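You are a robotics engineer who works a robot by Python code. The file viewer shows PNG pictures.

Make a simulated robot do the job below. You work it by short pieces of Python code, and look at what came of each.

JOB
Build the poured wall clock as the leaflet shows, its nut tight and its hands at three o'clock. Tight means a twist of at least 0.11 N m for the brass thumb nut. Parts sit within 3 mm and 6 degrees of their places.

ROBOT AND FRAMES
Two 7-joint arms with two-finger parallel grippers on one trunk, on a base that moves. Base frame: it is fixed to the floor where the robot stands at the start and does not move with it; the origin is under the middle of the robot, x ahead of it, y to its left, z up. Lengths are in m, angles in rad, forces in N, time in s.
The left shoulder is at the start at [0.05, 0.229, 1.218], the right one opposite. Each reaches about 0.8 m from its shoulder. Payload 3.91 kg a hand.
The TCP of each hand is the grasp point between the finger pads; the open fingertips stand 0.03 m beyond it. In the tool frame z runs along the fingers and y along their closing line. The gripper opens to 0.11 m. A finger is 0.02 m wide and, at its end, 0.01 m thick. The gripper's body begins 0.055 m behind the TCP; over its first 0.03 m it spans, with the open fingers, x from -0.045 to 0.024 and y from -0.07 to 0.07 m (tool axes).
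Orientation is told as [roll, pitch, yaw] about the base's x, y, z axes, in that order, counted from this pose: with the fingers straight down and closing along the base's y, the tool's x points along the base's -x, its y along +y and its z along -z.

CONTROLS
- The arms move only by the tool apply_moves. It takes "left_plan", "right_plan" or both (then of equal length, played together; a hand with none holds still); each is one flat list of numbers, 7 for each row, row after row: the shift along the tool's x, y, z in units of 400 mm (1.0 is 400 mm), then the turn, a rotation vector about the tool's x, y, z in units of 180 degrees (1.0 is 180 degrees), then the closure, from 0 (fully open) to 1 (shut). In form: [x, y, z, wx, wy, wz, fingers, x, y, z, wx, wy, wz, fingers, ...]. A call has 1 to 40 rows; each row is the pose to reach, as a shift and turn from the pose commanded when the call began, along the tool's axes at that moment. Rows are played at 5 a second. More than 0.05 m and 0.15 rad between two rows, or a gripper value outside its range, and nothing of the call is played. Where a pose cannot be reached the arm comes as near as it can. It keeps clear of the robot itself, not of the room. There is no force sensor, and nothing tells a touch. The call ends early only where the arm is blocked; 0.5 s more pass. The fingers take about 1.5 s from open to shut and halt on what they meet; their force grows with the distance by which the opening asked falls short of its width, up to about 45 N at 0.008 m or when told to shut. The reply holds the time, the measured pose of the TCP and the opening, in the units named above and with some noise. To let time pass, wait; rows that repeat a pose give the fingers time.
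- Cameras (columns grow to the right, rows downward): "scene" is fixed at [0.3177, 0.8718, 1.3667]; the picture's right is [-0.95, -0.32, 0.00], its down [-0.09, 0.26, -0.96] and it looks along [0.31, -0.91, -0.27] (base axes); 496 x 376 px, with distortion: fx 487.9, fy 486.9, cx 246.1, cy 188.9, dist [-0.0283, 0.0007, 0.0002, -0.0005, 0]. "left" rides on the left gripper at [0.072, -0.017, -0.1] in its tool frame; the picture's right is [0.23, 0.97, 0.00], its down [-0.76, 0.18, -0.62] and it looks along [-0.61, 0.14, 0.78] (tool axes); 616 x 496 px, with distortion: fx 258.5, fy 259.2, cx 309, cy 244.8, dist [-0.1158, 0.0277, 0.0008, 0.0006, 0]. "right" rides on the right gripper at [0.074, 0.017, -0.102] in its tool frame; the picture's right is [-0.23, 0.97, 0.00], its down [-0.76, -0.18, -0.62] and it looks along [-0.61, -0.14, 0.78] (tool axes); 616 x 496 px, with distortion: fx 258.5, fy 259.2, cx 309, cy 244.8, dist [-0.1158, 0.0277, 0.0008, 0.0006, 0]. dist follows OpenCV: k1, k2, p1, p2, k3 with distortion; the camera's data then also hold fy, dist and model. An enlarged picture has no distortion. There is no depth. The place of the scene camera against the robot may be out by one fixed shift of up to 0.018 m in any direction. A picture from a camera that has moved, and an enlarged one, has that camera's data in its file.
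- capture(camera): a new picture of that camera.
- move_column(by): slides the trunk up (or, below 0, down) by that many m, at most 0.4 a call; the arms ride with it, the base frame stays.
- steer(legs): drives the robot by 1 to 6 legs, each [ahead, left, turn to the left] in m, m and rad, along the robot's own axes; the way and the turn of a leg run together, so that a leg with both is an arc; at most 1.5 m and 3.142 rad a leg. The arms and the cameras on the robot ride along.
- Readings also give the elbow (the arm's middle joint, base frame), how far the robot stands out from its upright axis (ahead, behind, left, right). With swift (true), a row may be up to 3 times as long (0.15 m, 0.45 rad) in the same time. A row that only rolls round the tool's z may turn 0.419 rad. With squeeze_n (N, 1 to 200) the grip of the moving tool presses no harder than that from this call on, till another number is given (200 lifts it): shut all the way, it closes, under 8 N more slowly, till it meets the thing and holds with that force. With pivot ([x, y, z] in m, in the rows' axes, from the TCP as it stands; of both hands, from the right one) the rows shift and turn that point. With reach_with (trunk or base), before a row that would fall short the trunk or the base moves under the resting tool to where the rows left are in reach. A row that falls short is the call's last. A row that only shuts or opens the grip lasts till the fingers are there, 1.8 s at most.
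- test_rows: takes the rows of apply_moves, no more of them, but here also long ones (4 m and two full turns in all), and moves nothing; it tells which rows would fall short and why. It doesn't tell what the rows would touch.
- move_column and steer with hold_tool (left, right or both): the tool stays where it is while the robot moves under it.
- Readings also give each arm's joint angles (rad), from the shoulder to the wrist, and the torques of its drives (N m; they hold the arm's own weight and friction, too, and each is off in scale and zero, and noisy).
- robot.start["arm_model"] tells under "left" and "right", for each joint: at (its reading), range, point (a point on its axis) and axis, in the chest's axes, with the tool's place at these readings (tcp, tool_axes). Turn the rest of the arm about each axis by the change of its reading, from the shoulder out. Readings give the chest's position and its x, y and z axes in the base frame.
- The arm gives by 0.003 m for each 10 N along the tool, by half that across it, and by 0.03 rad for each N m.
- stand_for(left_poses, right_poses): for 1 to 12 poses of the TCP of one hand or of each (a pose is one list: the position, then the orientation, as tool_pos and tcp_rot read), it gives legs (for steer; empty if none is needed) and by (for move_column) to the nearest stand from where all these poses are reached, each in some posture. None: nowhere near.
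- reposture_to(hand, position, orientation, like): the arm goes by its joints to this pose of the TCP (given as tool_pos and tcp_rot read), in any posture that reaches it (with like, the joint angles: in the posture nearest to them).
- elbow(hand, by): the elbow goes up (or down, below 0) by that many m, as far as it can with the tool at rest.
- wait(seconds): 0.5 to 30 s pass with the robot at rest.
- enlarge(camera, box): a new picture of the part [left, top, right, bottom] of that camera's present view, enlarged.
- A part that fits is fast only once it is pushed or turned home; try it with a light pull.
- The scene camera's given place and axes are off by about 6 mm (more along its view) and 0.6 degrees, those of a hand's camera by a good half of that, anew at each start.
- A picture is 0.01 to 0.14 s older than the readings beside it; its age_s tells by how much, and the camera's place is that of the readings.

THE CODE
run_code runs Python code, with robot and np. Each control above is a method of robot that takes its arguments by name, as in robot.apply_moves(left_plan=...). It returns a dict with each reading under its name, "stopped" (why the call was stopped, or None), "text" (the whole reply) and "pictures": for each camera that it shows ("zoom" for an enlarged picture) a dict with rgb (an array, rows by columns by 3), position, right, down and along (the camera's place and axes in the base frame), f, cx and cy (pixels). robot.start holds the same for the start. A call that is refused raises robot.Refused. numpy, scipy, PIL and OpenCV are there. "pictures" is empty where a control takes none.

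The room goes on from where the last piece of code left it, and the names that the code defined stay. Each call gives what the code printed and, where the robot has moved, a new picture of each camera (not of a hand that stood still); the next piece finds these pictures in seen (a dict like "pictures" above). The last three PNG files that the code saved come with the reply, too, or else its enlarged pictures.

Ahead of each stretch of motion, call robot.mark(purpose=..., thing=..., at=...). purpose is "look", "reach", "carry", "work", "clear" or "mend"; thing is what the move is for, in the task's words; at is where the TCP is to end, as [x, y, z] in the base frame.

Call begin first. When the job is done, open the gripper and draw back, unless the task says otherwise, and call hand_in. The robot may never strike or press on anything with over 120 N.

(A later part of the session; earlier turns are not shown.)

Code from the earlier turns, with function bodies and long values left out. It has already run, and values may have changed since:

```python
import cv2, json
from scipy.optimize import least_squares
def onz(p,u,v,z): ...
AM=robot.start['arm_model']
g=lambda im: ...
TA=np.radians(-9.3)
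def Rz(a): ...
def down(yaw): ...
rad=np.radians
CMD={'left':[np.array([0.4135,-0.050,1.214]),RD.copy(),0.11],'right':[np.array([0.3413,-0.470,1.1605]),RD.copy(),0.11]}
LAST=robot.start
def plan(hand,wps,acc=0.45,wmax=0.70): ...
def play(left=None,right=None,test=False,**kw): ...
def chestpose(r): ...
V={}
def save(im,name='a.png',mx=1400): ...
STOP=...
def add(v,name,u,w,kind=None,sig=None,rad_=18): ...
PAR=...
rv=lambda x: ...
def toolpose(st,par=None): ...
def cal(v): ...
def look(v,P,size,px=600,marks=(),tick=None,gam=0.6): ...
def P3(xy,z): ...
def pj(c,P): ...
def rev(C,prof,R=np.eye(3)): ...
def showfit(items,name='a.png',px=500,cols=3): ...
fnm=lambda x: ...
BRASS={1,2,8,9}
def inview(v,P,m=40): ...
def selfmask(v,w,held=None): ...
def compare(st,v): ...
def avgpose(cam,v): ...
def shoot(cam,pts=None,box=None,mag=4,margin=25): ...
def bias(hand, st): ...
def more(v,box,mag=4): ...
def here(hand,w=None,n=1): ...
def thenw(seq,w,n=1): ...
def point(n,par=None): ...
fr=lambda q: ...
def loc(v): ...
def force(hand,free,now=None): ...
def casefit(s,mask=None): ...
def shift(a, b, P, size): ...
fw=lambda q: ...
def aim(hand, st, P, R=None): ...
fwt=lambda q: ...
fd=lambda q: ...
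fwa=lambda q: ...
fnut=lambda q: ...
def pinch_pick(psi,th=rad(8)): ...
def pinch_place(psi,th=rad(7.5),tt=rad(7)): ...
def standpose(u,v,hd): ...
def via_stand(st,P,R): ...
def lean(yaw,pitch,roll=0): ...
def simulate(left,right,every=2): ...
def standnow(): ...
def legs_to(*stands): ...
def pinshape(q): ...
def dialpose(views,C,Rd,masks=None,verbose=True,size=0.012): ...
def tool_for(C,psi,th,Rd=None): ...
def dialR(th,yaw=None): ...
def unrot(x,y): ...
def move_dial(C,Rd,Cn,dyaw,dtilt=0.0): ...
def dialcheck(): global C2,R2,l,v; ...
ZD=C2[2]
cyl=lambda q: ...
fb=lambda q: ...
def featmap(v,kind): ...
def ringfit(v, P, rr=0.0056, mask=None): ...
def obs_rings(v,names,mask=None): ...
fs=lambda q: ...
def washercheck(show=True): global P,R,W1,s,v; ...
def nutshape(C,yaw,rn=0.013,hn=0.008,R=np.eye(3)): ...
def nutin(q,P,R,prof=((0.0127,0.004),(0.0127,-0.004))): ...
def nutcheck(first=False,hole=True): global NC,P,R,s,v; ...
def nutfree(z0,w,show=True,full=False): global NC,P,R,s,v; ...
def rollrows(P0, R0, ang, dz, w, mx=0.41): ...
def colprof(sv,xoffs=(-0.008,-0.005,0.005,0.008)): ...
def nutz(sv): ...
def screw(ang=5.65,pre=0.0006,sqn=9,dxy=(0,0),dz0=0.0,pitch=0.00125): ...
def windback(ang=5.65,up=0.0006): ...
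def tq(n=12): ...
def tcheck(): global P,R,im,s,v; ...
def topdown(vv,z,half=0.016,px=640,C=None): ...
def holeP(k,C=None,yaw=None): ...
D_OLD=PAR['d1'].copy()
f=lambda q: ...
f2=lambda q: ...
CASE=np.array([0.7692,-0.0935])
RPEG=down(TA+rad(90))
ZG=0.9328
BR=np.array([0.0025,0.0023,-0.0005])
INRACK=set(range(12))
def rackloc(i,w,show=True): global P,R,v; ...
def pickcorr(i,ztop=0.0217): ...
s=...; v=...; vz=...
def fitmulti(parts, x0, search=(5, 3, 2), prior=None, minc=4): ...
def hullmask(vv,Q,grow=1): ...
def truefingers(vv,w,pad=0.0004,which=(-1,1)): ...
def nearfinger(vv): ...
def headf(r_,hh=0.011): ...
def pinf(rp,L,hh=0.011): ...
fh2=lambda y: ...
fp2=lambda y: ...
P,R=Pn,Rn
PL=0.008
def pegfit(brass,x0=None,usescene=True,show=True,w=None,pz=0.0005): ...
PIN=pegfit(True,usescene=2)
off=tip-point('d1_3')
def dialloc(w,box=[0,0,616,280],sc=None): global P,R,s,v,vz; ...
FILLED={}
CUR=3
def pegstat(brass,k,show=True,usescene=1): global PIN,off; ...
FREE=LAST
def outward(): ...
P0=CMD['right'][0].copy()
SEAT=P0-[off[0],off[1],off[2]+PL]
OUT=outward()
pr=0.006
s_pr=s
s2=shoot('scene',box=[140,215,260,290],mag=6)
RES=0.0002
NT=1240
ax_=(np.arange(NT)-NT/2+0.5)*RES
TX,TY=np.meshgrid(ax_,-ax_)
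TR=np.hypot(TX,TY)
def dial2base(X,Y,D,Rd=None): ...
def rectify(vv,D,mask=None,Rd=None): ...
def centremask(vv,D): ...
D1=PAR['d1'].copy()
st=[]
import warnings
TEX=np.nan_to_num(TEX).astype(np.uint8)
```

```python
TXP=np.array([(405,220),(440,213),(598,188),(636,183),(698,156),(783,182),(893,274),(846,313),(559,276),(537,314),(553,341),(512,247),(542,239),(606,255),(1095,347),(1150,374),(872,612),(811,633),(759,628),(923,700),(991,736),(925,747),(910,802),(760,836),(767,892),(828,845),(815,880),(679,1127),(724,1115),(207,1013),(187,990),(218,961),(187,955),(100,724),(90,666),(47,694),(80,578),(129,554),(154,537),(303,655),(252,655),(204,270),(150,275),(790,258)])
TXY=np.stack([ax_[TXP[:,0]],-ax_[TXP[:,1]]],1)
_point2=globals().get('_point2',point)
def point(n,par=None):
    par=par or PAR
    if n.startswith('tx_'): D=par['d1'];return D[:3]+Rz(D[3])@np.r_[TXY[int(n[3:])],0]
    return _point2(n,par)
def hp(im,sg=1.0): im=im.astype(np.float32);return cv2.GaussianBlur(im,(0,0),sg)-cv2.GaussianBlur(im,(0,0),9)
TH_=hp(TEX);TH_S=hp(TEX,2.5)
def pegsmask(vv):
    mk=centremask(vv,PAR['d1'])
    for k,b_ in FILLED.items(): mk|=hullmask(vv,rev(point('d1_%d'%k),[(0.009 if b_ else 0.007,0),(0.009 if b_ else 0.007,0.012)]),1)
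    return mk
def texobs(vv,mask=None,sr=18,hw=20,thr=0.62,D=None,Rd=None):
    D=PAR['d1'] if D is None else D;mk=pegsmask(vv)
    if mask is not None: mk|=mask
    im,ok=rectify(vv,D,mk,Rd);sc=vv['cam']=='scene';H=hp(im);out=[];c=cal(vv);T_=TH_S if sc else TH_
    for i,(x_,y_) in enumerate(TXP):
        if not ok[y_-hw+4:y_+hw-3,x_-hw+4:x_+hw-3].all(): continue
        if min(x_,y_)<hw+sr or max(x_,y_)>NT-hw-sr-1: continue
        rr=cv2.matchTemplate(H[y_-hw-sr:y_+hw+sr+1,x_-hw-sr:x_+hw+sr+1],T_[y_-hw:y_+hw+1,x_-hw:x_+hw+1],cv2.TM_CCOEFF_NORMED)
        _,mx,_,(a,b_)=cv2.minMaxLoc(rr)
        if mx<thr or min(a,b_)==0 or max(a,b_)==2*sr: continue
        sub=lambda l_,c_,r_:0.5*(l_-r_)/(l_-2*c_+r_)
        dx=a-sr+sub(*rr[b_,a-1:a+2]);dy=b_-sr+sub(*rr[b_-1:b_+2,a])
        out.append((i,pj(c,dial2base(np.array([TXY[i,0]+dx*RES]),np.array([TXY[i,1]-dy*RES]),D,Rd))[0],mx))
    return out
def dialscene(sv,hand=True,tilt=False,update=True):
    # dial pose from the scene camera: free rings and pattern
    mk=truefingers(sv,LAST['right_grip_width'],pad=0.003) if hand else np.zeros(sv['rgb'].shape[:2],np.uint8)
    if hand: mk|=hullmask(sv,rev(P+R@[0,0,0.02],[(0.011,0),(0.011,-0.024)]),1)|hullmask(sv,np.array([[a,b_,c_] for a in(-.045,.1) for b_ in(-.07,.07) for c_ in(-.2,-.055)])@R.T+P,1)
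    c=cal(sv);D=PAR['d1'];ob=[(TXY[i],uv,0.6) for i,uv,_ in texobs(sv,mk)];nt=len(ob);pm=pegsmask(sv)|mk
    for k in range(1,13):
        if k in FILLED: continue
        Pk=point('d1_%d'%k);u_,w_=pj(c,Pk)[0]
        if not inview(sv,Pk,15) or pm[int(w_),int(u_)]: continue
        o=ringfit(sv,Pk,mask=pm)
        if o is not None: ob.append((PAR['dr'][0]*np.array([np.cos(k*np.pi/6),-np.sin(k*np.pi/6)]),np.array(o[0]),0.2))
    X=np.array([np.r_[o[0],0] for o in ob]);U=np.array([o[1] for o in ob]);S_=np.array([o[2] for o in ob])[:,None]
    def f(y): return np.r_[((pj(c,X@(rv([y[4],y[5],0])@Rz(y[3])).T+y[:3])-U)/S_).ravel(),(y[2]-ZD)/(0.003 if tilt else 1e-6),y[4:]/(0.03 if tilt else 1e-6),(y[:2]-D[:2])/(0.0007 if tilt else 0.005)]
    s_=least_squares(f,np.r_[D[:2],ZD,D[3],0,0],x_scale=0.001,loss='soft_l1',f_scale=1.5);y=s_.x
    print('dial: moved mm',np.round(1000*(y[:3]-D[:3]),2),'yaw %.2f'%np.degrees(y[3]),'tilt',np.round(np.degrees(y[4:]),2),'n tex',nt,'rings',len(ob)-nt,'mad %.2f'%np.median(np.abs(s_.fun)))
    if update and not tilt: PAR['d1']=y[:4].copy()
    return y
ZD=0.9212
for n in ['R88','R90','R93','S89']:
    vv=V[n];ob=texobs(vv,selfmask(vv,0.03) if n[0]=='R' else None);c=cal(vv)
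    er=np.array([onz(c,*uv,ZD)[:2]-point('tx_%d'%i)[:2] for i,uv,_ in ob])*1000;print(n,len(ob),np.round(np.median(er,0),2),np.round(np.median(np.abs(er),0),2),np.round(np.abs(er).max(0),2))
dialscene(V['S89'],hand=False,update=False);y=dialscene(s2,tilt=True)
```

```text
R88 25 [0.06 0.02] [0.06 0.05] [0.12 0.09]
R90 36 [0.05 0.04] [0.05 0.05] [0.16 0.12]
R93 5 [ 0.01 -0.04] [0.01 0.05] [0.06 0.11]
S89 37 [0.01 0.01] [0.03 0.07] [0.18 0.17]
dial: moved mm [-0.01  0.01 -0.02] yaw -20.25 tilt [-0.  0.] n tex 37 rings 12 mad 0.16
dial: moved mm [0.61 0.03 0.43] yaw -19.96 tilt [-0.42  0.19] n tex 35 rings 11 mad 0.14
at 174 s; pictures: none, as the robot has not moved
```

```python
def cruise(A,B,loaded):
    a=np.array(A[:2]);b_=np.array(B[:2]);t=np.clip((CASE-a)@(b_-a)/((b_-a)@(b_-a)),0,1);d_=np.linalg.norm(a+t*(b_-a)-CASE)
    return (1.012 if d_<0.05 else 0.987)-(0 if loaded else 0.008)
def name(i): return 'brass peg' if i in BRASS else 'white peg'
def letgo(w,thing):
    N_=SEAT+[0,0,0.0007];Rv=CMD['right'][1].copy()
    robot.mark(purpose='clear',thing=thing,at=[float(x) for x in N_+[0,0,0.03]])
    return play(right=[(N_,Rv,0.0),(N_,Rv,w)])
def reachpeg(i):
    w=0.027 if i in BRASS else 0.023
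    tgt=P3(point('pg%d'%i)[:2],ZG)+BR;P0=CMD['right'][0].copy();zc=cruise(P0,tgt,False)
    robot.mark(purpose='reach',thing=name(i),at=[float(x) for x in tgt])
    sq=plan('right',[dict(P=P0+[0,0,0.012],r=0),dict(P=P3(P0[:2],zc),r=0.03),dict(P=P3(tgt[:2],min(zc,0.985)),R=RPEG,w=w,r=0.03),dict(P=tgt,v=0.12)])
    r=play(right=sq);rackloc(i,w);return r
BR=np.array([0.0017,0.0025,-0.0013]);FILLED[3]=True
letgo(0.024,'brass peg');r=reachpeg(8)
```

```text
t 174.4 stopped None chest [0.25, 0.0429, 1.2206]
  right [ 0.7351 -0.186   0.9543] err mm [-3.2 -2.4  0.6] rot [ 0.003  0.    -0.001] w 0.0241 q [1.634, 1.075, -1.897, 1.827, 1.531, -1.3, -0.48] elbT [0.034 0.214 1.226] tq [11.03, -0.15, 6.21, 0.4, -0.08, 0.02, -0.02]
  extra {"right joints allow a turn about the tool's z of": [3.491, -2.443]}
t 177.0 stopped None chest [0.2499, 0.0429, 1.2202]
  right [ 0.603  -0.3729  0.9309] err mm [-3.3 -1.1 -0.6] rot [-0.003 -0.    -0.003] w 0.0274 q [1.669, 1.81, -1.99, 2.072, 1.386, -1.3, -0.939] elbT [-0.16   0.101  1.205] tq [3.24, -0.62, 5.92, 1.32, -0.08, -0.04, 0.0]
  extra {"right joints allow a turn about the tool's z of": [3.84, -1.92]}
view R102 (1292, 2293, 3)
pose corr [ 0.6 -0.6  0.9 -0.2  0.  -0.3]
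pegs [2, 3, 4, 7, 8, 9, 10] spots 0 peg top in tool [ 0.37 -0.87 21.99] cmd-true [ 2.51  1.91 -1.78] tool z [ 0.05 -0.2 ]
at 177 s; pictures: scene, right, a.png
```

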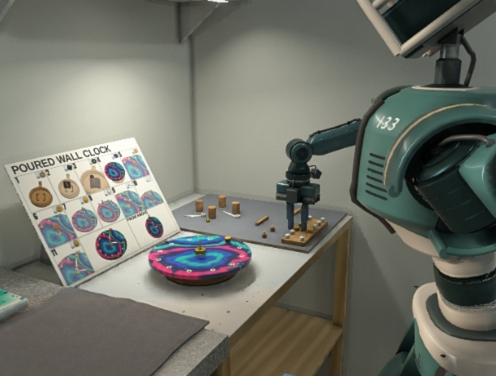

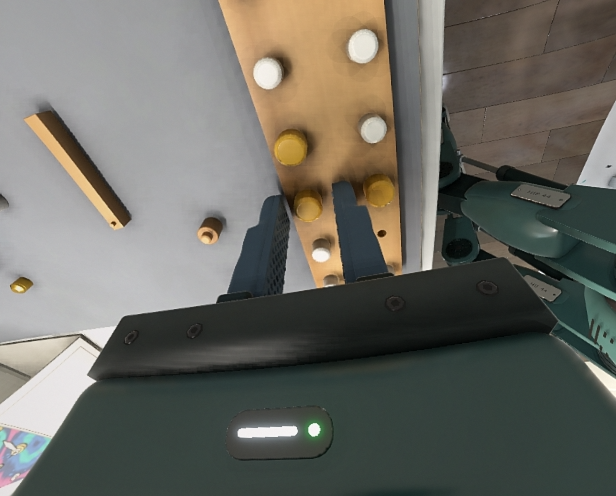

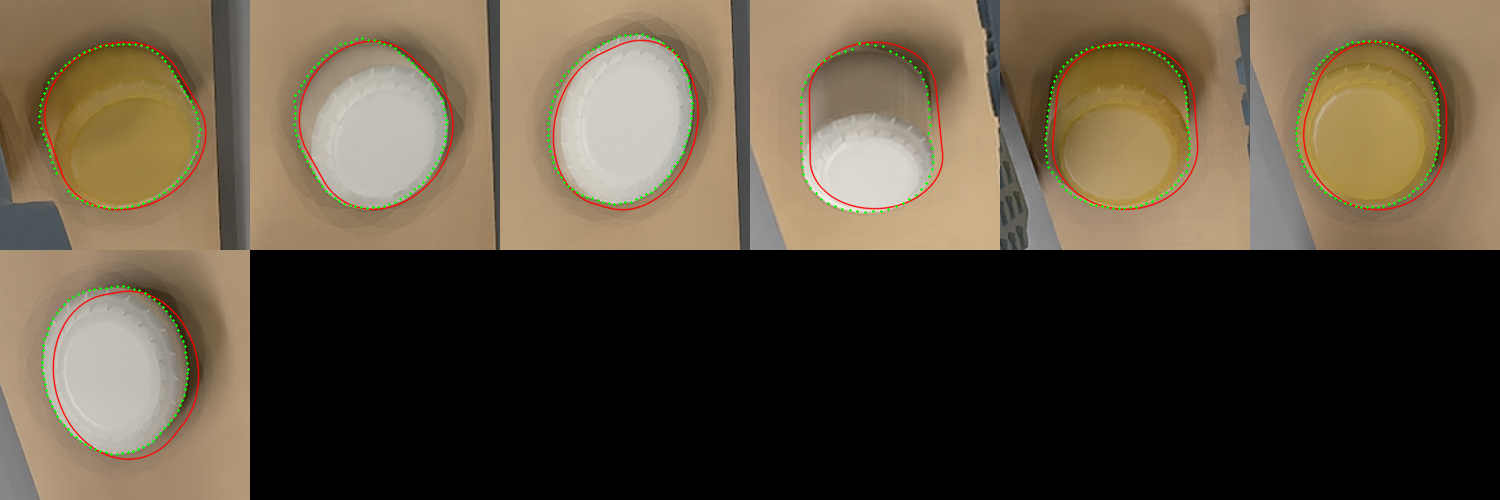

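```python
BD=np.array([0.003,0.0024,-0.0003])
def dialloc(w,sc=True,tilt=False):
    global v,vz,s,P,R
    v=shoot('right',box=[40,0,576,290],mag=4);vz=more(v,[272,160,348,236],6);P,R=toolpose(v['stop']) if 'e_'+v['stop'] in PAR else STOP[v['stop']][1]
    y=None
    if sc: s=shoot('scene',box=[140,205,260,285],mag=6);y=dialscene(s,tilt=tilt)
    m=selfmask(v,w+0.002)|hullmask(v,rev(P+R@[0,0,0.021],[(0.0095,0),(0.0095,-0.013)]),2)
    obs_rings(v,['d1_%d'%k for k in range(1,13) if k not in FILLED and k!=CUR],m|pegsmask(v))
    ob=texobs(v,m)
    for i,uv,_ in ob: add(v,'tx_%d'%i,*uv,sig=0.5)
    loc(v);P,R=toolpose(v['stop'])
    print('tex',len(ob),'cmd-true',np.round(1000*(CMD['right'][0]-P),2),'tool z',np.round(np.degrees(R[:2,2]),2))
    return y
def pegstat(brass,k,show=True,usescene=0,tilt=False):
    global PIN,off
    y=dialloc(0.015 if brass else 0.011,tilt=tilt);PIN=pegfit(brass,PIN,usescene=usescene,show=False,pz=0.0002)
    off=P+R@(PIN+[0,0,0.011+PL])-point('d1_%d'%k);print('tip-hole',np.round(1000*off,2),'head gap %.2f'%(1000*(off[2]+PL)))
    if show:
        r_=0.00795 if brass else 0.00597;Q=headf(r_)(np.r_[PIN,0]);Qp=pinf(0.00213,PL)(np.r_[PIN,0])
        showfit([(vz,Q,None),(s,np.vstack([Q,Qp,point('d1_%d'%k)]),None)],'a.png',px=450)
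    return y
def gripcarry(i,k,Rk=None):
    global PIN,CUR,FREE
    Rk=RPEG if Rk is None else Rk;brass=i in BRASS
    Pg=pickcorr(i);w0=CMD['right'][2]
    r=play(right=[(Pg,RPEG,w0-0.004),(Pg,RPEG,0.0)],squeeze_n=200)
    wr=r['right_grip_width'];assert (0.0125<wr<0.0165) if brass else (0.0085<wr<0.0125),wr
    tgt=P3(point('d1_%d'%k)[:2],0.9672)+BD;zc=cruise(Pg,tgt,True)
    robot.mark(purpose='carry',thing=name(i),at=[float(x) for x in P3(point('d1_%d'%k)[:2],0.954)])
    r=play(right=plan('right',[dict(P=Pg+[0,0,0.012],v=0.06,r=0),dict(P=P3(Pg[:2],0.987),r=0.03),dict(P=P3(tgt[:2],zc) if zc<1 else P3((Pg[:2]+2*tgt[:2])/3,zc),R=Rk,r=0.03)]+([dict(P=P3(tgt[:2],zc),r=0.03)] if zc>1 else [])+[dict(P=tgt,v=0.1)]))
    INRACK.discard(i);CUR=k;FREE=r;PIN=np.array([-0.0005,0,0.0219]);pegstat(brass,k)
gripcarry(8,6)
```

```text
t 177.7 stopped None chest [0.2499, 0.0429, 1.2202]
  right [ 0.6047 -0.3743  0.9324] err mm [-2.4 -2.   1.2] rot [-0.003 -0.    -0.003] w 0.0143 q [1.667, 1.805, -1.991, 2.066, 1.388, -1.297, -0.941] elbT [-0.158  0.1    1.209] tq [2.9, -1.18, 5.92, 1.0, -0.12, 0.0, 0.0]
  extra {"right joints allow a turn about the tool's z of": [3.84, -1.92]}
t 180.7 stopped None chest [0.2499, 0.043, 1.2202]
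  right [ 0.677  -0.0583  0.9667] err mm [-3.4 -1.4 -0.2] rot [-0.003 -0.002 -0.003] w 0.0143 q [1.639, 0.794, -1.866, 1.997, 1.51, -1.33, -0.028] elbT [0.079 0.29  1.231] tq [11.51, 0.1, 6.21, 0.19, -0.02, 0.0, -0.04]
  extra {"right joints allow a turn about the tool's z of": [2.967, -2.967]}
view R103 (1342, 2452, 3)
view S104 (489, 735, 3)
dial: moved mm [ 0.34 -0.09 -0.02] yaw -20.06 tilt [-0. -0.] n tex 28 rings 8 mad 0.13
rings ['5', '11'] 0.00556
pose corr [ 0.2 -0.  -0.  -1.1  0.6 -0.6]
tex 30 cmd-true [3.31 1.27 0.07] tool z [ 0.02 -0.26]
peg top in tool [ 0.15  0.09 20.2 ] +- [0.04 0.02 0.08] mad 0.27 [266]
tip-hole [-0.65  1.18  6.43] head gap 14.43
at 181 s; pictures: scene, right, a.png
```

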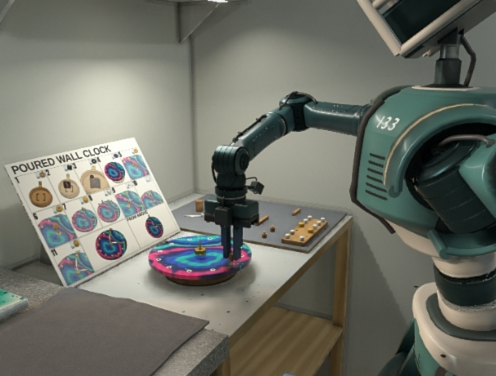

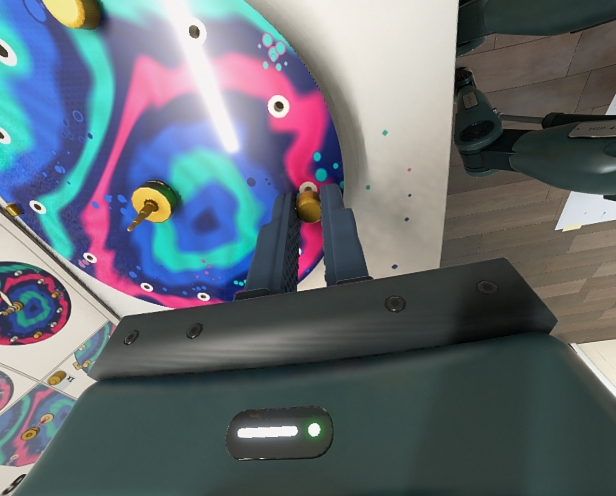

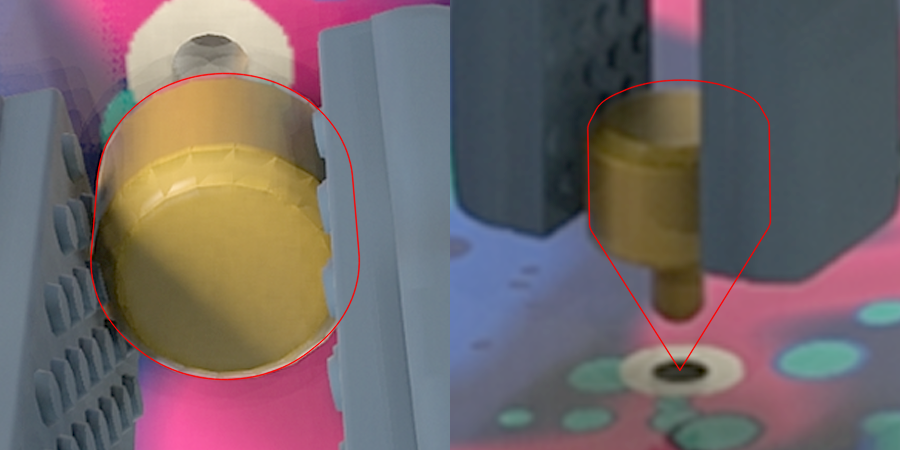

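```python
for us,pz in[(0,5e-6),(1,0.0005),(2,0.0005)]:
    x=pegfit(True,[-0.0005,0,0.0219],usescene=us,pz=pz);print('tip-hole',np.round(1000*(P+R@(x+[0,0,0.011+PL])-point('d1_6')),2))
```

```text
peg top in tool [-0.88 -0.29 21.9 ] +- [0.01 0.01 0.  ] mad 0.36 [267]
tip-hole [-0.1   2.12  4.73]
peg top in tool [-0.21 -0.04 20.81] +- [0.03 0.01 0.04] mad 0.34 [266, 52]
tip-hole [-0.46  1.51  5.82]
peg top in tool [-0.21 -0.04 20.82] +- [0.02 0.01 0.03] mad 0.33 [266, 52, 16]
tip-hole [-0.45  1.51  5.81]
at 181 s; pictures: a.png
```

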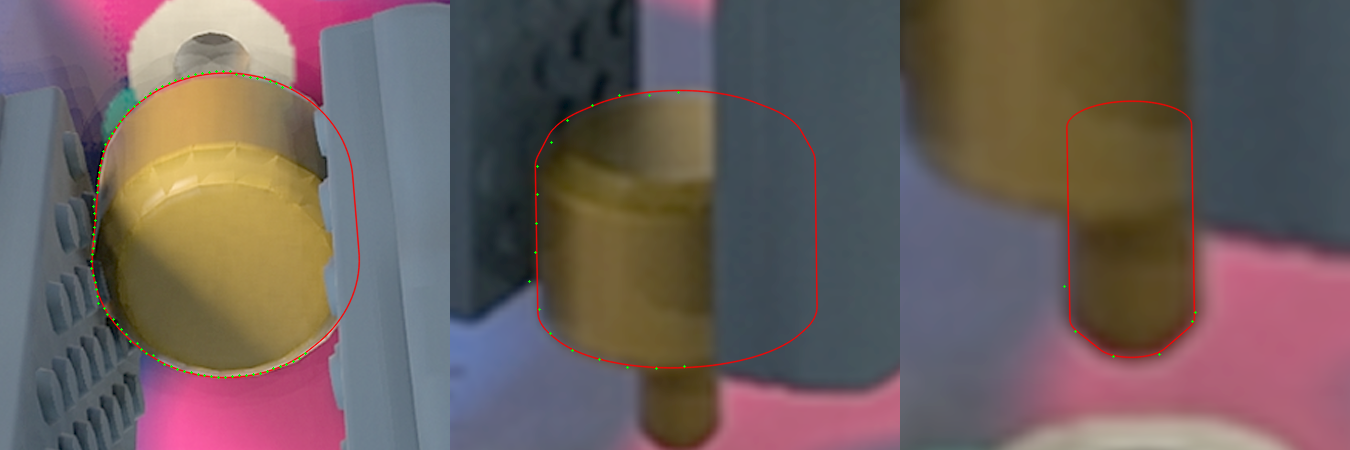

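```python
PIN=x
def pegstat(brass,k,show=True,refit=True,tilt=False):
    global PIN,off
    y=dialloc(0.015 if brass else 0.011,tilt=tilt)
    if refit: PIN=pegfit(brass,PIN,usescene=2,show=False,pz=0.001)
    else:
        x_=pegfit(brass,PIN,usescene=0,show=False,pz=5e-6);print('slip in hand mm',np.round(1000*(x_-PIN),2))
    off=P+R@(PIN+[0,0,0.011+PL])-point('d1_%d'%k);print('tip-hole',np.round(1000*off,2),'head gap %.2f'%(1000*(off[2]+PL)))
    if show:
        r_=0.00795 if brass else 0.00597;Q=headf(r_)(np.r_[PIN,0])
        showfit([(vz,Q,None),(s,Q,None)],'a.png',px=450)
        save(look(s,point('d1_%d'%k)+[0,0,0.008],0.04,450)[0],'b.png')
    return y
def enter(brass,k):
    global off
    off=P+R@(PIN+[0,0,0.011+PL])-point('d1_%d'%k);P0=CMD['right'][0].copy()
    r=play(right=plan('right',[dict(P=P0-[off[0],off[1],max(0.001,off[2]-0.0025)],v=0.04,r=0.001),dict(P=P0-[off[0],off[1],off[2]+0.004],v=0.025)]))
    pegstat(brass,k,refit=False);print('force',force('right',FREE)[0])
    return off[2]<-0.0018 and np.hypot(*off[:2])<0.0009
def presspull(brass,k,pr=0.006,pull=0.003):
    global SEAT,OUT
    robot.mark(purpose='work',thing='brass peg' if brass else 'white peg',at=[float(x) for x in P3(point('d1_%d'%k)[:2],0.954)])
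    P0=CMD['right'][0].copy();SEAT=P0-[off[0],off[1],off[2]+PL];OUT=outward()
    r=play(right=plan('right',[dict(P=SEAT,v=0.025,r=0),dict(P=SEAT-[0,0,pr]-0.3*pr*OUT,v=0.015)]));print('press force',force('right',FREE)[0])
    r=play(right=plan('right',[dict(P=SEAT+[0,0,pull],v=0.03)]));print('pull force',force('right',FREE)[0])
    return pegstat(brass,k,refit=False,tilt=True)
if enter(True,6): y=presspull(True,6)
```

```text
t 181.5 stopped None chest [0.2496, 0.0431, 1.2203]
  right [ 0.6776 -0.0592  0.9577] err mm [-3.2 -0.8  0.6] rot [-0.001 -0.001 -0.003] w 0.0143 q [1.621, 0.798, -1.873, 1.991, 1.492, -1.316, -0.033] elbT [0.078 0.29  1.226] tq [9.93, -0.84, 5.01, 0.2, -0.21, 0.03, 0.02]
  extra {"right joints allow a turn about the tool's z of": [2.967, -2.967]}
view R105 (1342, 2452, 3)
view S106 (489, 735, 3)
dial: moved mm [ 0.07 -0.2   0.  ] yaw -19.97 tilt [-0. -0.] n tex 27 rings 8 mad 0.29
rings ['5', '11'] 0.00556
pose corr [-0.1 -0.5  0.5  0.3  2.  -0.7]
tex 24 cmd-true [ 3.2   1.7  -1.75] tool z [-0.09 -0.1 ]
peg top in tool [-0.16 -0.01 20.82] +- [0.01 0.01 0.  ] mad 0.44 [266]
slip in hand mm [ 0.05  0.04 -0.  ]
tip-hole [ 0.02  0.04 -2.18] head gap 5.82
force [-0.  -1.9  5. ]
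t 182.5 stopped None chest [0.2489, 0.0424, 1.221]
  right [ 0.6775 -0.0599  0.9528] err mm [-1.6 -0.9  7.5] rot [ 0.002 -0.007 -0.002] w 0.0143 q [1.606, 0.798, -1.876, 1.99, 1.471, -1.304, -0.03] elbT [0.075 0.287 1.224] tq [6.37, 0.28, 1.94, 0.56, 0.0, -0.13, 0.02]
  extra {"right joints allow a turn about the tool's z of": [2.967, -2.967]}
press force [ 2.1  0.8 13.7]
t 183.4 stopped None chest [0.2496, 0.0427, 1.2212]
  right [ 0.6767 -0.0621  0.9535] err mm [-4.1 -3.7 -0.8] rot [-0.004  0.001 -0.003] w 0.0143 q [1.623, 0.798, -1.894, 1.991, 1.487, -1.3, -0.031] elbT [0.077 0.289 1.226] tq [13.62, 0.11, 7.1, 0.93, 0.02, -0.09, 0.0]
  extra {"right joints allow a turn about the tool's z of": [2.967, -2.967]}
pull force [ 2.   0.6 -5. ]
view R107 (1342, 2452, 3)
view S108 (489, 735, 3)
dial: moved mm [-0.29 -1.2  -0.08] yaw -19.24 tilt [0.02 0.09] n tex 27 rings 8 mad 0.13
rings ['5', '11'] 0.00558
pose corr [  1.    1.9  -0.7  -2.   -1.3 -12.9]
tex 21 cmd-true [3.27 1.51 1.23] tool z [ 0.01 -0.34]
peg top in tool [-0.37 -0.08 20.82] +- [0.01 0.01 0.  ] mad 0.50 [266]
slip in hand mm [-0.16 -0.03  0.  ]
tip-hole [ 0.    0.03 -7.98] head gap 0.02
at 183 s; pictures: scene, right, a.png, b.png
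```

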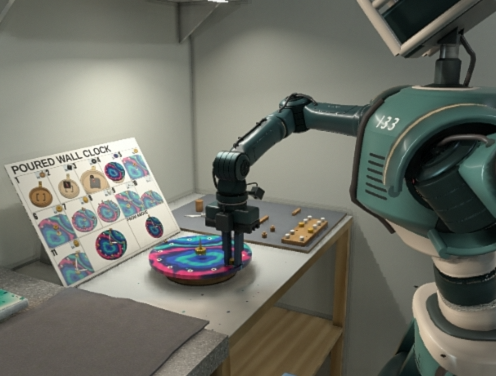

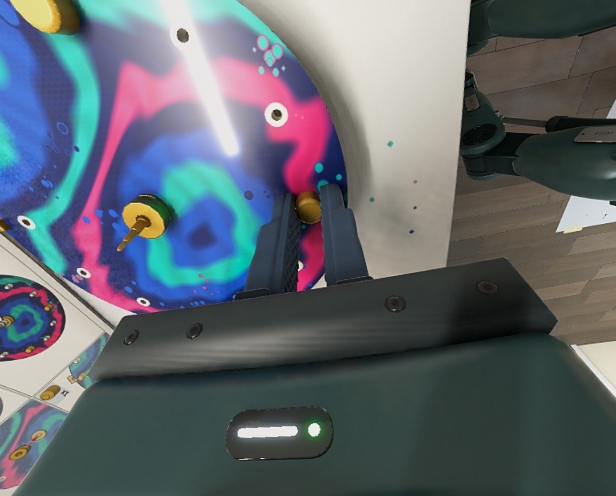

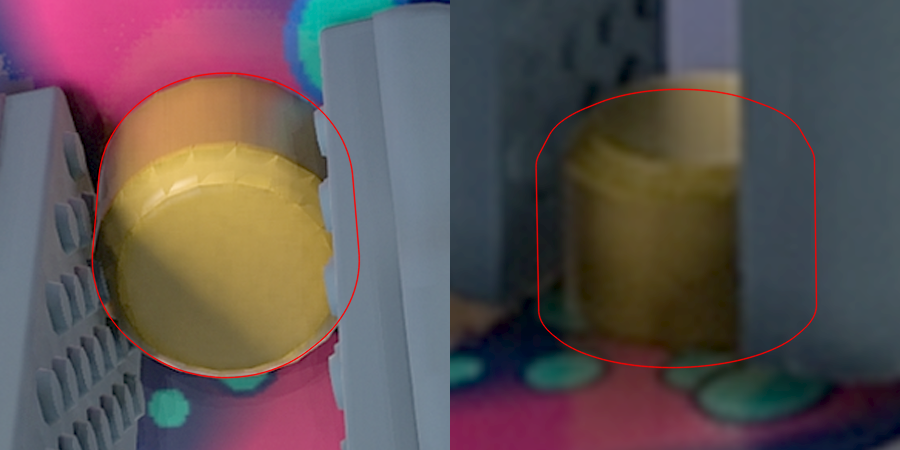

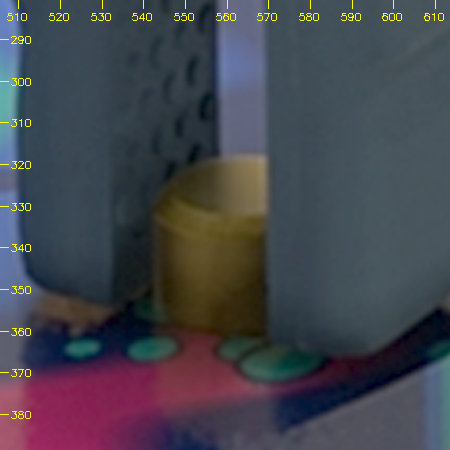

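```python
FILLED[6]=True;PAR['d1']=np.r_[y[:2],ZD,y[3]];CASE=PAR['d1'][:2]+[0.0001,-0.0004]
BR=np.array([0.002,0.0023,-0.0012])
letgo(0.024,'brass peg');r=reachpeg(2)
d_=R.T@(point('pg2')-P)
if abs(d_[0])<0.003 and abs(d_[1])<0.003:
    ZTOP=0.0222
    def pickcorr(i,ztop=None):
        d_=R.T@(point('pg%d'%i)-P)-[0,0,ZTOP];return CMD['right'][0]+R@d_
    BD=np.array([0.0033,0.0017,0.0]);gripcarry(2,9)
```

```text
t 184.2 stopped None chest [0.2494, 0.0428, 1.2214]
  right [ 0.6776 -0.0611  0.9529] err mm [-3.2 -2.7  0.9] rot [-0.002  0.    -0.003] w 0.0244 q [1.621, 0.794, -1.894, 1.99, 1.484, -1.299, -0.03] elbT [0.078 0.288 1.224] tq [11.37, -0.75, 6.02, 0.14, -0.1, 0.07, -0.03]
  extra {"right joints allow a turn about the tool's z of": [2.967, -2.967]}
t 187.1 stopped None chest [0.2488, 0.0428, 1.2221]
  right [ 0.5635 -0.368   0.9328] err mm [-3.5 -1.8  1.2] rot [ 0.  0. -0.] w 0.0273 q [1.693, 1.944, -2.028, 2.196, 1.328, -1.319, -0.939] elbT [-0.198  0.099  1.2  ] tq [0.87, -0.76, 5.77, 1.67, -0.18, 0.01, -0.06]
  extra {"right joints allow a turn about the tool's z of": [4.014, -2.094]}
view R109 (1292, 2293, 3)
pose corr [ 1.  -0.3  0.2 -0.2 -0.   0.8]
pegs [2, 3, 4, 9, 10, 11] spots 0 peg top in tool [-0.25 -0.4  21.49] cmd-true [ 2.47  2.48 -1.18] tool z [ 0.1  -0.01]
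t 188.0 stopped None chest [0.2488, 0.0429, 1.2221]
  right [ 0.5654 -0.3687  0.9341] err mm [-2.  -2.7  1.8] rot [ 0.  0. -0.] w 0.0143 q [1.691, 1.946, -2.021, 2.196, 1.33, -1.323, -0.942] elbT [-0.202  0.101  1.2  ] tq [1.03, -1.29, 5.3, 1.18, -0.07, -0.07, 0.0]
  extra {"right joints allow a turn about the tool's z of": [4.014, -2.094]}
t 191.6 stopped None chest [0.2495, 0.0427, 1.2186]
  right [ 0.8026 -0.0025  0.9651] err mm [-2.2 -2.  -2.1] rot [ 0.  0. -0.] w 0.0143 q [1.599, 0.476, -1.817, 1.37, 1.641, -1.346, -0.349] elbT [0.1   0.384 1.22 ] tq [15.76, -0.37, 6.43, -0.61, -0.12, -0.01, -0.09]
  extra {"right joints allow a turn about the tool's z of": [3.316, -2.618]}
view R110 (1342, 2452, 3)
view S111 (489, 735, 3)
dial: moved mm [-0.28  0.39 -0.  ] yaw -19.24 tilt [-0. -0.] n tex 22 rings 6 mad 0.15
rings ['7', '8', '10', '11'] 0.00555
pose corr [-0.4 -0.3  0.7  0.2 -0.8 -0.9]
tex 18 cmd-true [3.22 2.58 1.03] tool z [0.11 0.02]
peg top in tool [-1.06  0.02 22.59] +- [0.02 0.01 0.04] mad 0.37 [260, 53, 23]
tip-hole [ 0.59 -0.21  3.38] head gap 11.38
at 192 s; pictures: scene, right, a.png, b.png
```

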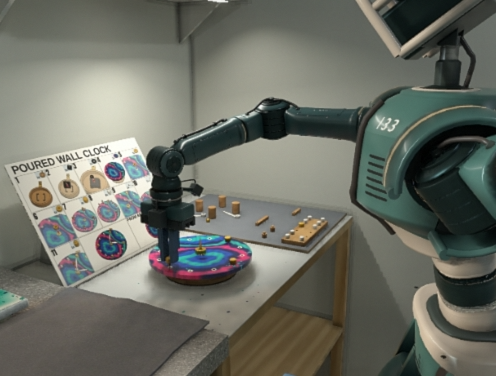

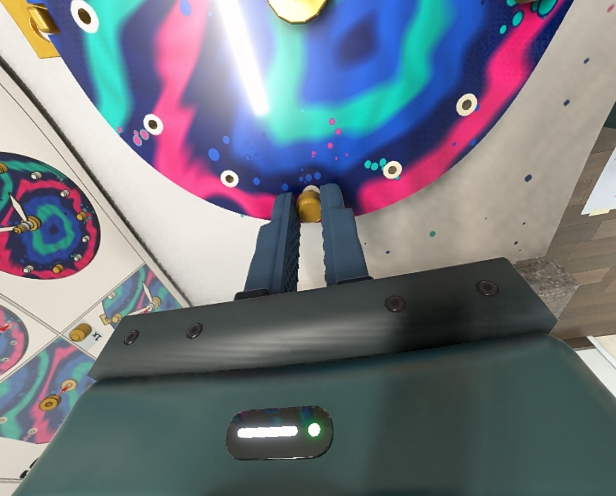

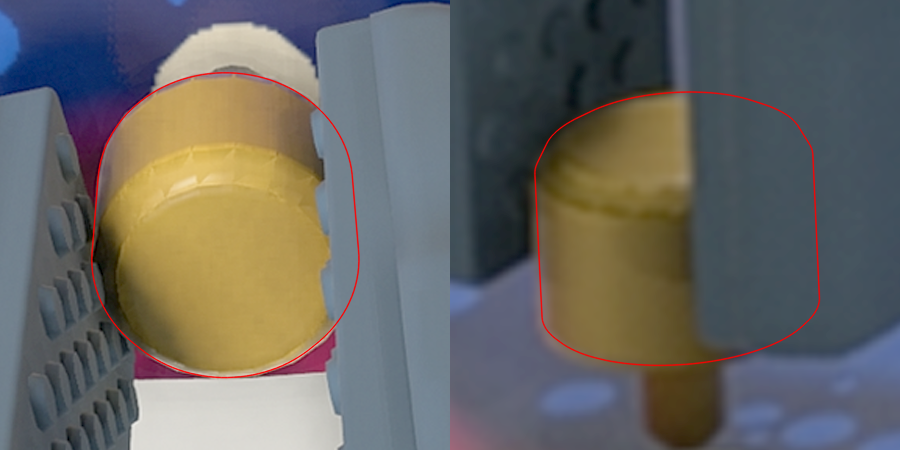

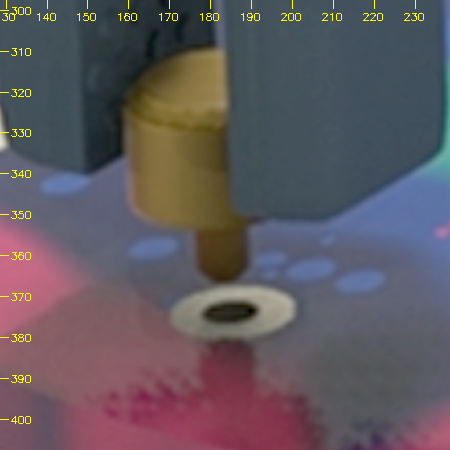

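```python
if enter(True,9): y=presspull(True,9,pr=0.007,pull=0.003)
```

```text
t 192.3 stopped None chest [0.2492, 0.0427, 1.2186]
  right [ 0.8001 -0.0024  0.9604] err mm [-4.1 -2.1  0.6] rot [ 0.001 -0.002 -0.   ] w 0.0143 q [1.588, 0.476, -1.819, 1.37, 1.632, -1.335, -0.347] elbT [0.101 0.382 1.217] tq [13.67, -0.43, 5.24, -0.34, -0.13, -0.02, -0.02]
  extra {"right joints allow a turn about the tool's z of": [3.316, -2.618]}
view R112 (1342, 2452, 3)
view S113 (489, 735, 3)
dial: moved mm [-0.06 -0.15  0.  ] yaw -19.20 tilt [-0. -0.] n tex 21 rings 6 mad 0.28
rings ['7', '8', '10', '11'] 0.00556
pose corr [ 0.3 -0.4  0.1  0.9 -0.7 -1. ]
tex 16 cmd-true [ 3.38  2.88 -1.14] tool z [0.24 0.11]
peg top in tool [-0.7   0.22 22.59] +- [0.01 0.01 0.  ] mad 0.82 [258]
slip in hand mm [ 0.36  0.2  -0.  ]
tip-hole [ 0.06 -0.1  -1.83] head gap 6.17
force [ 0.6 -0.2  4.1]
t 193.2 stopped None chest [0.2485, 0.042, 1.2176]
  right [ 0.801  -0.0019  0.955 ] err mm [-1.2 -0.9  8.4] rot [ 0.002 -0.012 -0.004] w 0.0143 q [1.574, 0.476, -1.82, 1.372, 1.616, -1.321, -0.34] elbT [0.099 0.385 1.213] tq [7.57, -0.35, 2.46, 0.95, 0.24, 0.09, 0.03]
  extra {"right joints allow a turn about the tool's z of": [3.316, -2.618]}
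press force [ 3.5 -0.2 14.8]
t 194.0 stopped None chest [0.2487, 0.0432, 1.2191]
  right [ 0.7997 -0.0035  0.9542] err mm [-4.4 -3.3 -2.4] rot [-0.001 -0.002 -0.002] w 0.0143 q [1.588, 0.475, -1.841, 1.374, 1.637, -1.316, -0.344] elbT [0.099 0.384 1.221] tq [17.11, 1.07, 6.84, -0.34, -0.09, -0.36, 0.03]
  extra {"right joints allow a turn about the tool's z of": [3.316, -2.618]}
pull force [ 2.5  3.  -3.6]
view R114 (1342, 2452, 3)
view S115 (489, 735, 3)
dial: moved mm [-0.67 -0.58 -0.09] yaw -18.75 tilt [ 0.05 -0.04] n tex 18 rings 6 mad 0.14
rings ['7', '8', '10', '11'] 0.00556
pose corr [ 1.7  0.1  0.4 -0.1  1.  -8.1]
tex 16 cmd-true [3.2  2.91 1.67] tool z [ 0.03 -0.01]
peg top in tool [-1.67 -0.39 22.59] +- [0.01 0.01 0.  ] mad 0.89 [236]
slip in hand mm [-0.61 -0.41  0.  ]
tip-hole [ 0.04 -0.12 -7.81] head gap 0.19
at 194 s; pictures: scene, right, a.png, b.png
```

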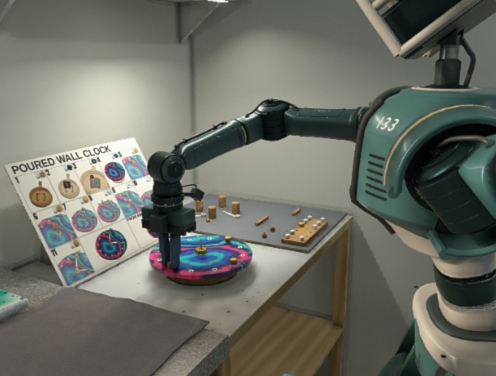

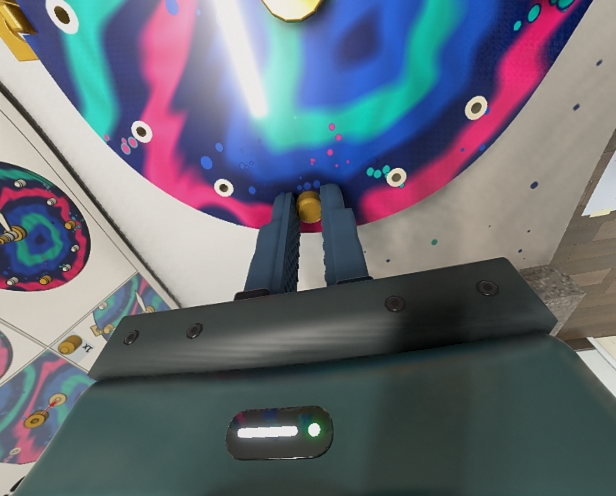

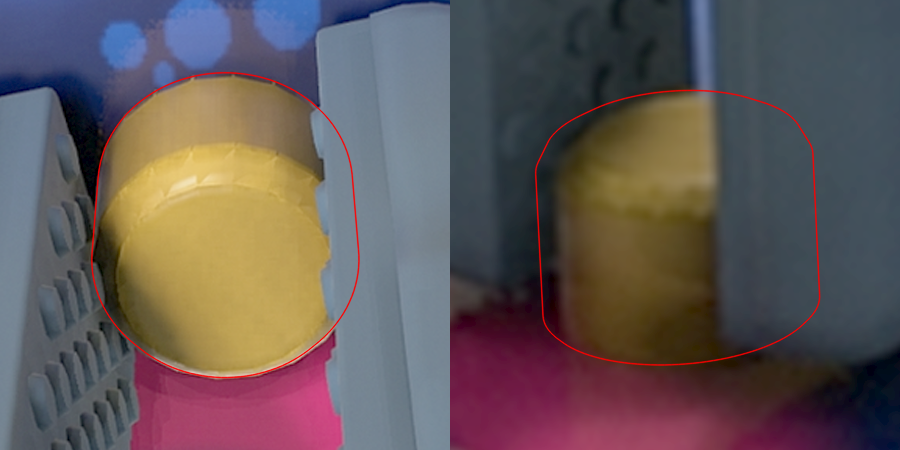

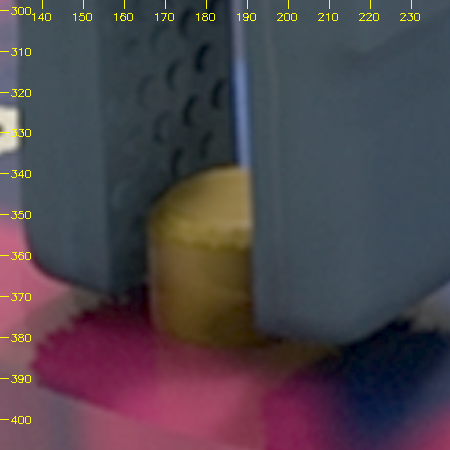

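```python
def presspull(brass,k,pr=0.006,pull=0.003):
    global SEAT,OUT
    robot.mark(purpose='work',thing='brass peg' if brass else 'white peg',at=[float(x) for x in P3(point('d1_%d'%k)[:2],0.954)])
    P0=CMD['right'][0].copy();OUT=outward();SEAT=P0-[off[0],off[1],off[2]+PL]
    r=play(right=plan('right',[dict(P=SEAT,v=0.025,r=0),dict(P=SEAT-[0,0,pr]-0.25*pr*OUT,v=0.015)]));print('press force',force('right',FREE)[0])
    SEAT=SEAT+0.0005*OUT+[0,0.0006,0]
    r=play(right=plan('right',[dict(P=SEAT+[0,0,pull]+0.0005*OUT,v=0.03)]));print('pull force',force('right',FREE)[0])
    return pegstat(brass,k,refit=False,tilt=True)
def nextpeg(i,k,Rk=None):
    global CASE
    pb=CURB;FILLED[CUR]=pb;PAR['d1']=np.r_[y[:2],ZD,y[3]];CASE=PAR['d1'][:2]+[0.0001,-0.0004]
    letgo(0.023 if pb else 0.019,'brass peg' if pb else 'white peg');reachpeg(i)
    d_=R.T@(point('pg%d'%i)-P);assert abs(d_[0])<0.003 and abs(d_[1])<0.003
    gripcarry(i,k,Rk)
CURB=True;BD=np.array([0.0033,0.0022,0.0005]);BR=np.array([0.0023,0.0023,-0.0008])
R12=down(TA+rad(149))
nextpeg(9,12,R12)
```

```text
t 194.7 stopped None chest [0.2484, 0.043, 1.2193]
  right [ 0.7999 -0.0039  0.9541] err mm [-4.2 -3.7 -0.2] rot [ 0.001 -0.002 -0.004] w 0.0235 q [1.585, 0.473, -1.84, 1.37, 1.635, -1.314, -0.344] elbT [0.099 0.384 1.221] tq [15.23, -0.67, 6.09, -0.55, -0.09, -0.02, 0.01]
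  extra {"right joints allow a turn about the tool's z of": [3.316, -2.618]}
t 198.3 stopped None chest [0.2498, 0.0426, 1.2205]
  right [ 0.5969 -0.4072  0.9348] err mm [-5.  -1.5  2.8] rot [ 0.002 -0.002 -0.   ] w 0.027 q [1.686, 1.874, -1.984, 2.007, 1.407, -1.309, -1.073] elbT [-0.18   0.101  1.204] tq [2.62, -1.12, 6.14, 0.79, -0.08, -0.02, -0.01]
  extra {"right joints allow a turn about the tool's z of": [4.014, -1.92]}
view R116 (1292, 2293, 3)
pose corr [ 0.7 -0.4  0.6 -0.5  0.1  0. ]
pegs [3, 4, 5, 9, 10, 11] spots 0 peg top in tool [ 0.3  -1.64 23.02] cmd-true [ 3.92  1.75 -2.3 ] tool z [0.13 0.03]
t 199.0 stopped None chest [0.2497, 0.0427, 1.2205]
  right [ 0.5986 -0.4087  0.9335] err mm [-4.9 -2.5  2.3] rot [ 0.002 -0.002 -0.   ] w 0.0142 q [1.686, 1.869, -1.988, 1.997, 1.41, -1.304, -1.079] elbT [-0.179  0.099  1.204] tq [2.07, -1.23, 6.16, 0.88, -0.16, -0.03, 0.01]
  extra {"right joints allow a turn about the tool's z of": [4.014, -1.92]}
t 202.3 stopped None chest [0.2492, 0.0421, 1.2233]
  right [ 0.8589 -0.1263  0.9683] err mm [-5.3 -2.1  0.6] rot [-0.004  0.003  0.001] w 0.0142 q [1.585, 0.648, -1.824, 1.18, 1.676, -1.353, -1.745] elbT [0.093 0.33  1.22 ] tq [15.51, -0.68, 5.93, -0.66, -0.19, 0.11, 0.04]
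  extra {"right joints allow a turn about the tool's z of": [4.712, -1.222]}
view R117 (1342, 2452, 3)
view S118 (489, 735, 3)
dial: moved mm [-0.05  0.27 -0.  ] yaw -18.80 tilt [-0. -0.] n tex 26 rings 8 mad 0.15
rings ['1', '2'] 0.00558
pose corr [ 0.6 -0.1  0.2 -0.8  0.3  0.2]
tex 7 cmd-true [ 3.77  3.08 -0.14] tool z [-0.2  -0.25]
peg top in tool [-0.29  0.07 21.97] +- [0.02 0.01 0.04] mad 0.37 [262, 54, 21]
tip-hole [-0.81 -1.1   5.68] head gap 13.68
at 202 s; pictures: scene, right, a.png, b.png
```

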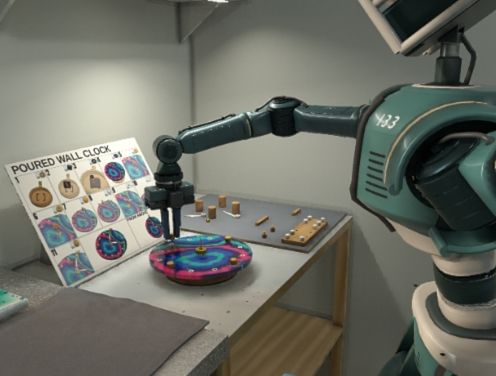

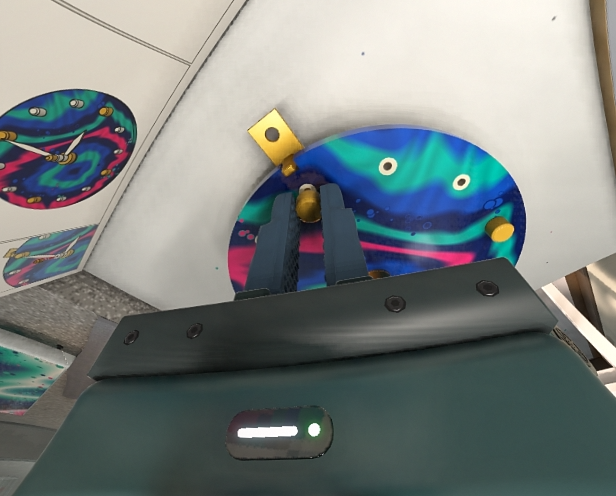

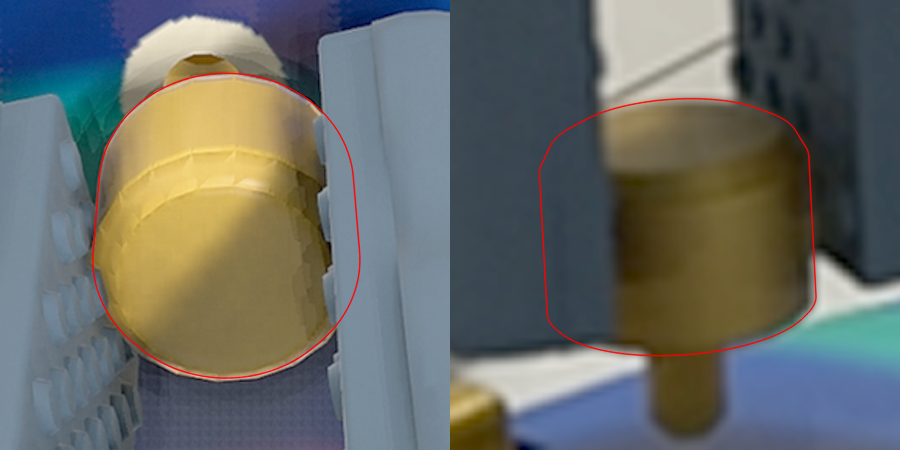

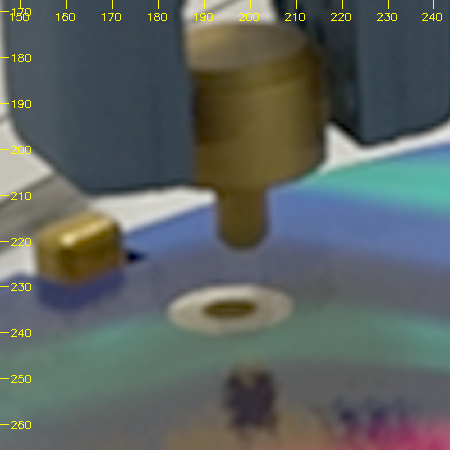

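```python
if enter(True,12): y=presspull(True,12,pr=0.007,pull=0.0032)
```

```text
t 202.9 stopped None chest [0.2489, 0.0421, 1.2234]
  right [ 0.8611 -0.1251  0.9608] err mm [-3.9 -2.   2.8] rot [-0.003  0.001  0.001] w 0.0142 q [1.567, 0.637, -1.824, 1.166, 1.67, -1.34, -1.747] elbT [0.096 0.337 1.217] tq [14.37, 0.24, 5.17, -0.07, -0.14, 0.16, 0.06]
  extra {"right joints allow a turn about the tool's z of": [4.712, -1.222]}
view R119 (1342, 2452, 3)
view S120 (489, 735, 3)
dial: moved mm [-0.09  0.31 -0.  ] yaw -18.50 tilt [0. 0.] n tex 26 rings 8 mad 0.19
rings ['1', '2'] 0.00558
pose corr [ 0.5  0.   0.2 -0.9  0.   0.2]
tex 7 cmd-true [ 3.7   2.18 -2.16] tool z [-0.14 -0.24]
peg top in tool [-0.01  0.14 21.97] +- [0.01 0.01 0.  ] mad 0.75 [263]
slip in hand mm [ 0.28  0.08 -0.  ]
tip-hole [ 0.04  0.11 -1.98] head gap 6.02
force [2.2 0.9 2.1]
t 203.9 stopped None chest [0.2473, 0.0432, 1.2236]
  right [ 0.8603 -0.1253  0.9539] err mm [-2.9 -1.9  8.9] rot [-0.002 -0.004 -0.   ] w 0.0142 q [1.552, 0.635, -1.82, 1.159, 1.66, -1.325, -1.747] elbT [0.091 0.334 1.213] tq [7.2, -1.14, 2.14, 0.02, -0.02, 0.36, -0.05]
  extra {"right joints allow a turn about the tool's z of": [4.712, -1.222]}
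press force [-0.7 -0.9 15.7]
t 204.6 stopped None chest [0.25, 0.0415, 1.2232]
  right [ 0.8606 -0.1251  0.9544] err mm [-5.3 -2.6 -0.8] rot [-0.003  0.005 -0.   ] w 0.0142 q [1.553, 0.635, -1.815, 1.159, 1.662, -1.337, -1.749] elbT [0.092 0.335 1.213] tq [18.03, 0.45, 6.95, -0.52, -0.34, 0.21, 0.03]
  extra {"right joints allow a turn about the tool's z of": [4.712, -1.222]}
pull force [ 1.4  1.3 -4.5]
view R121 (1342, 2452, 3)
view S122 (489, 735, 3)
dial: moved mm [ 0.08 -0.21 -0.11] yaw -18.48 tilt [-0.05 -0.05] n tex 25 rings 8 mad 0.14
rings ['1', '2'] 0.00559
pose corr [ 0.1  0.3 -0.2 -1.1  0.4 -0.5]
tex 7 cmd-true [4.44 2.89 1.21] tool z [-0.27 -0.19]
peg top in tool [-0.27  0.04 21.97] +- [0.01 0.01 0.  ] mad 0.37 [263]
slip in hand mm [ 0.02 -0.02  0.  ]
tip-hole [ 0.16  0.02 -8.17] head gap -0.17
at 205 s; pictures: scene, right, a.png, b.png
```

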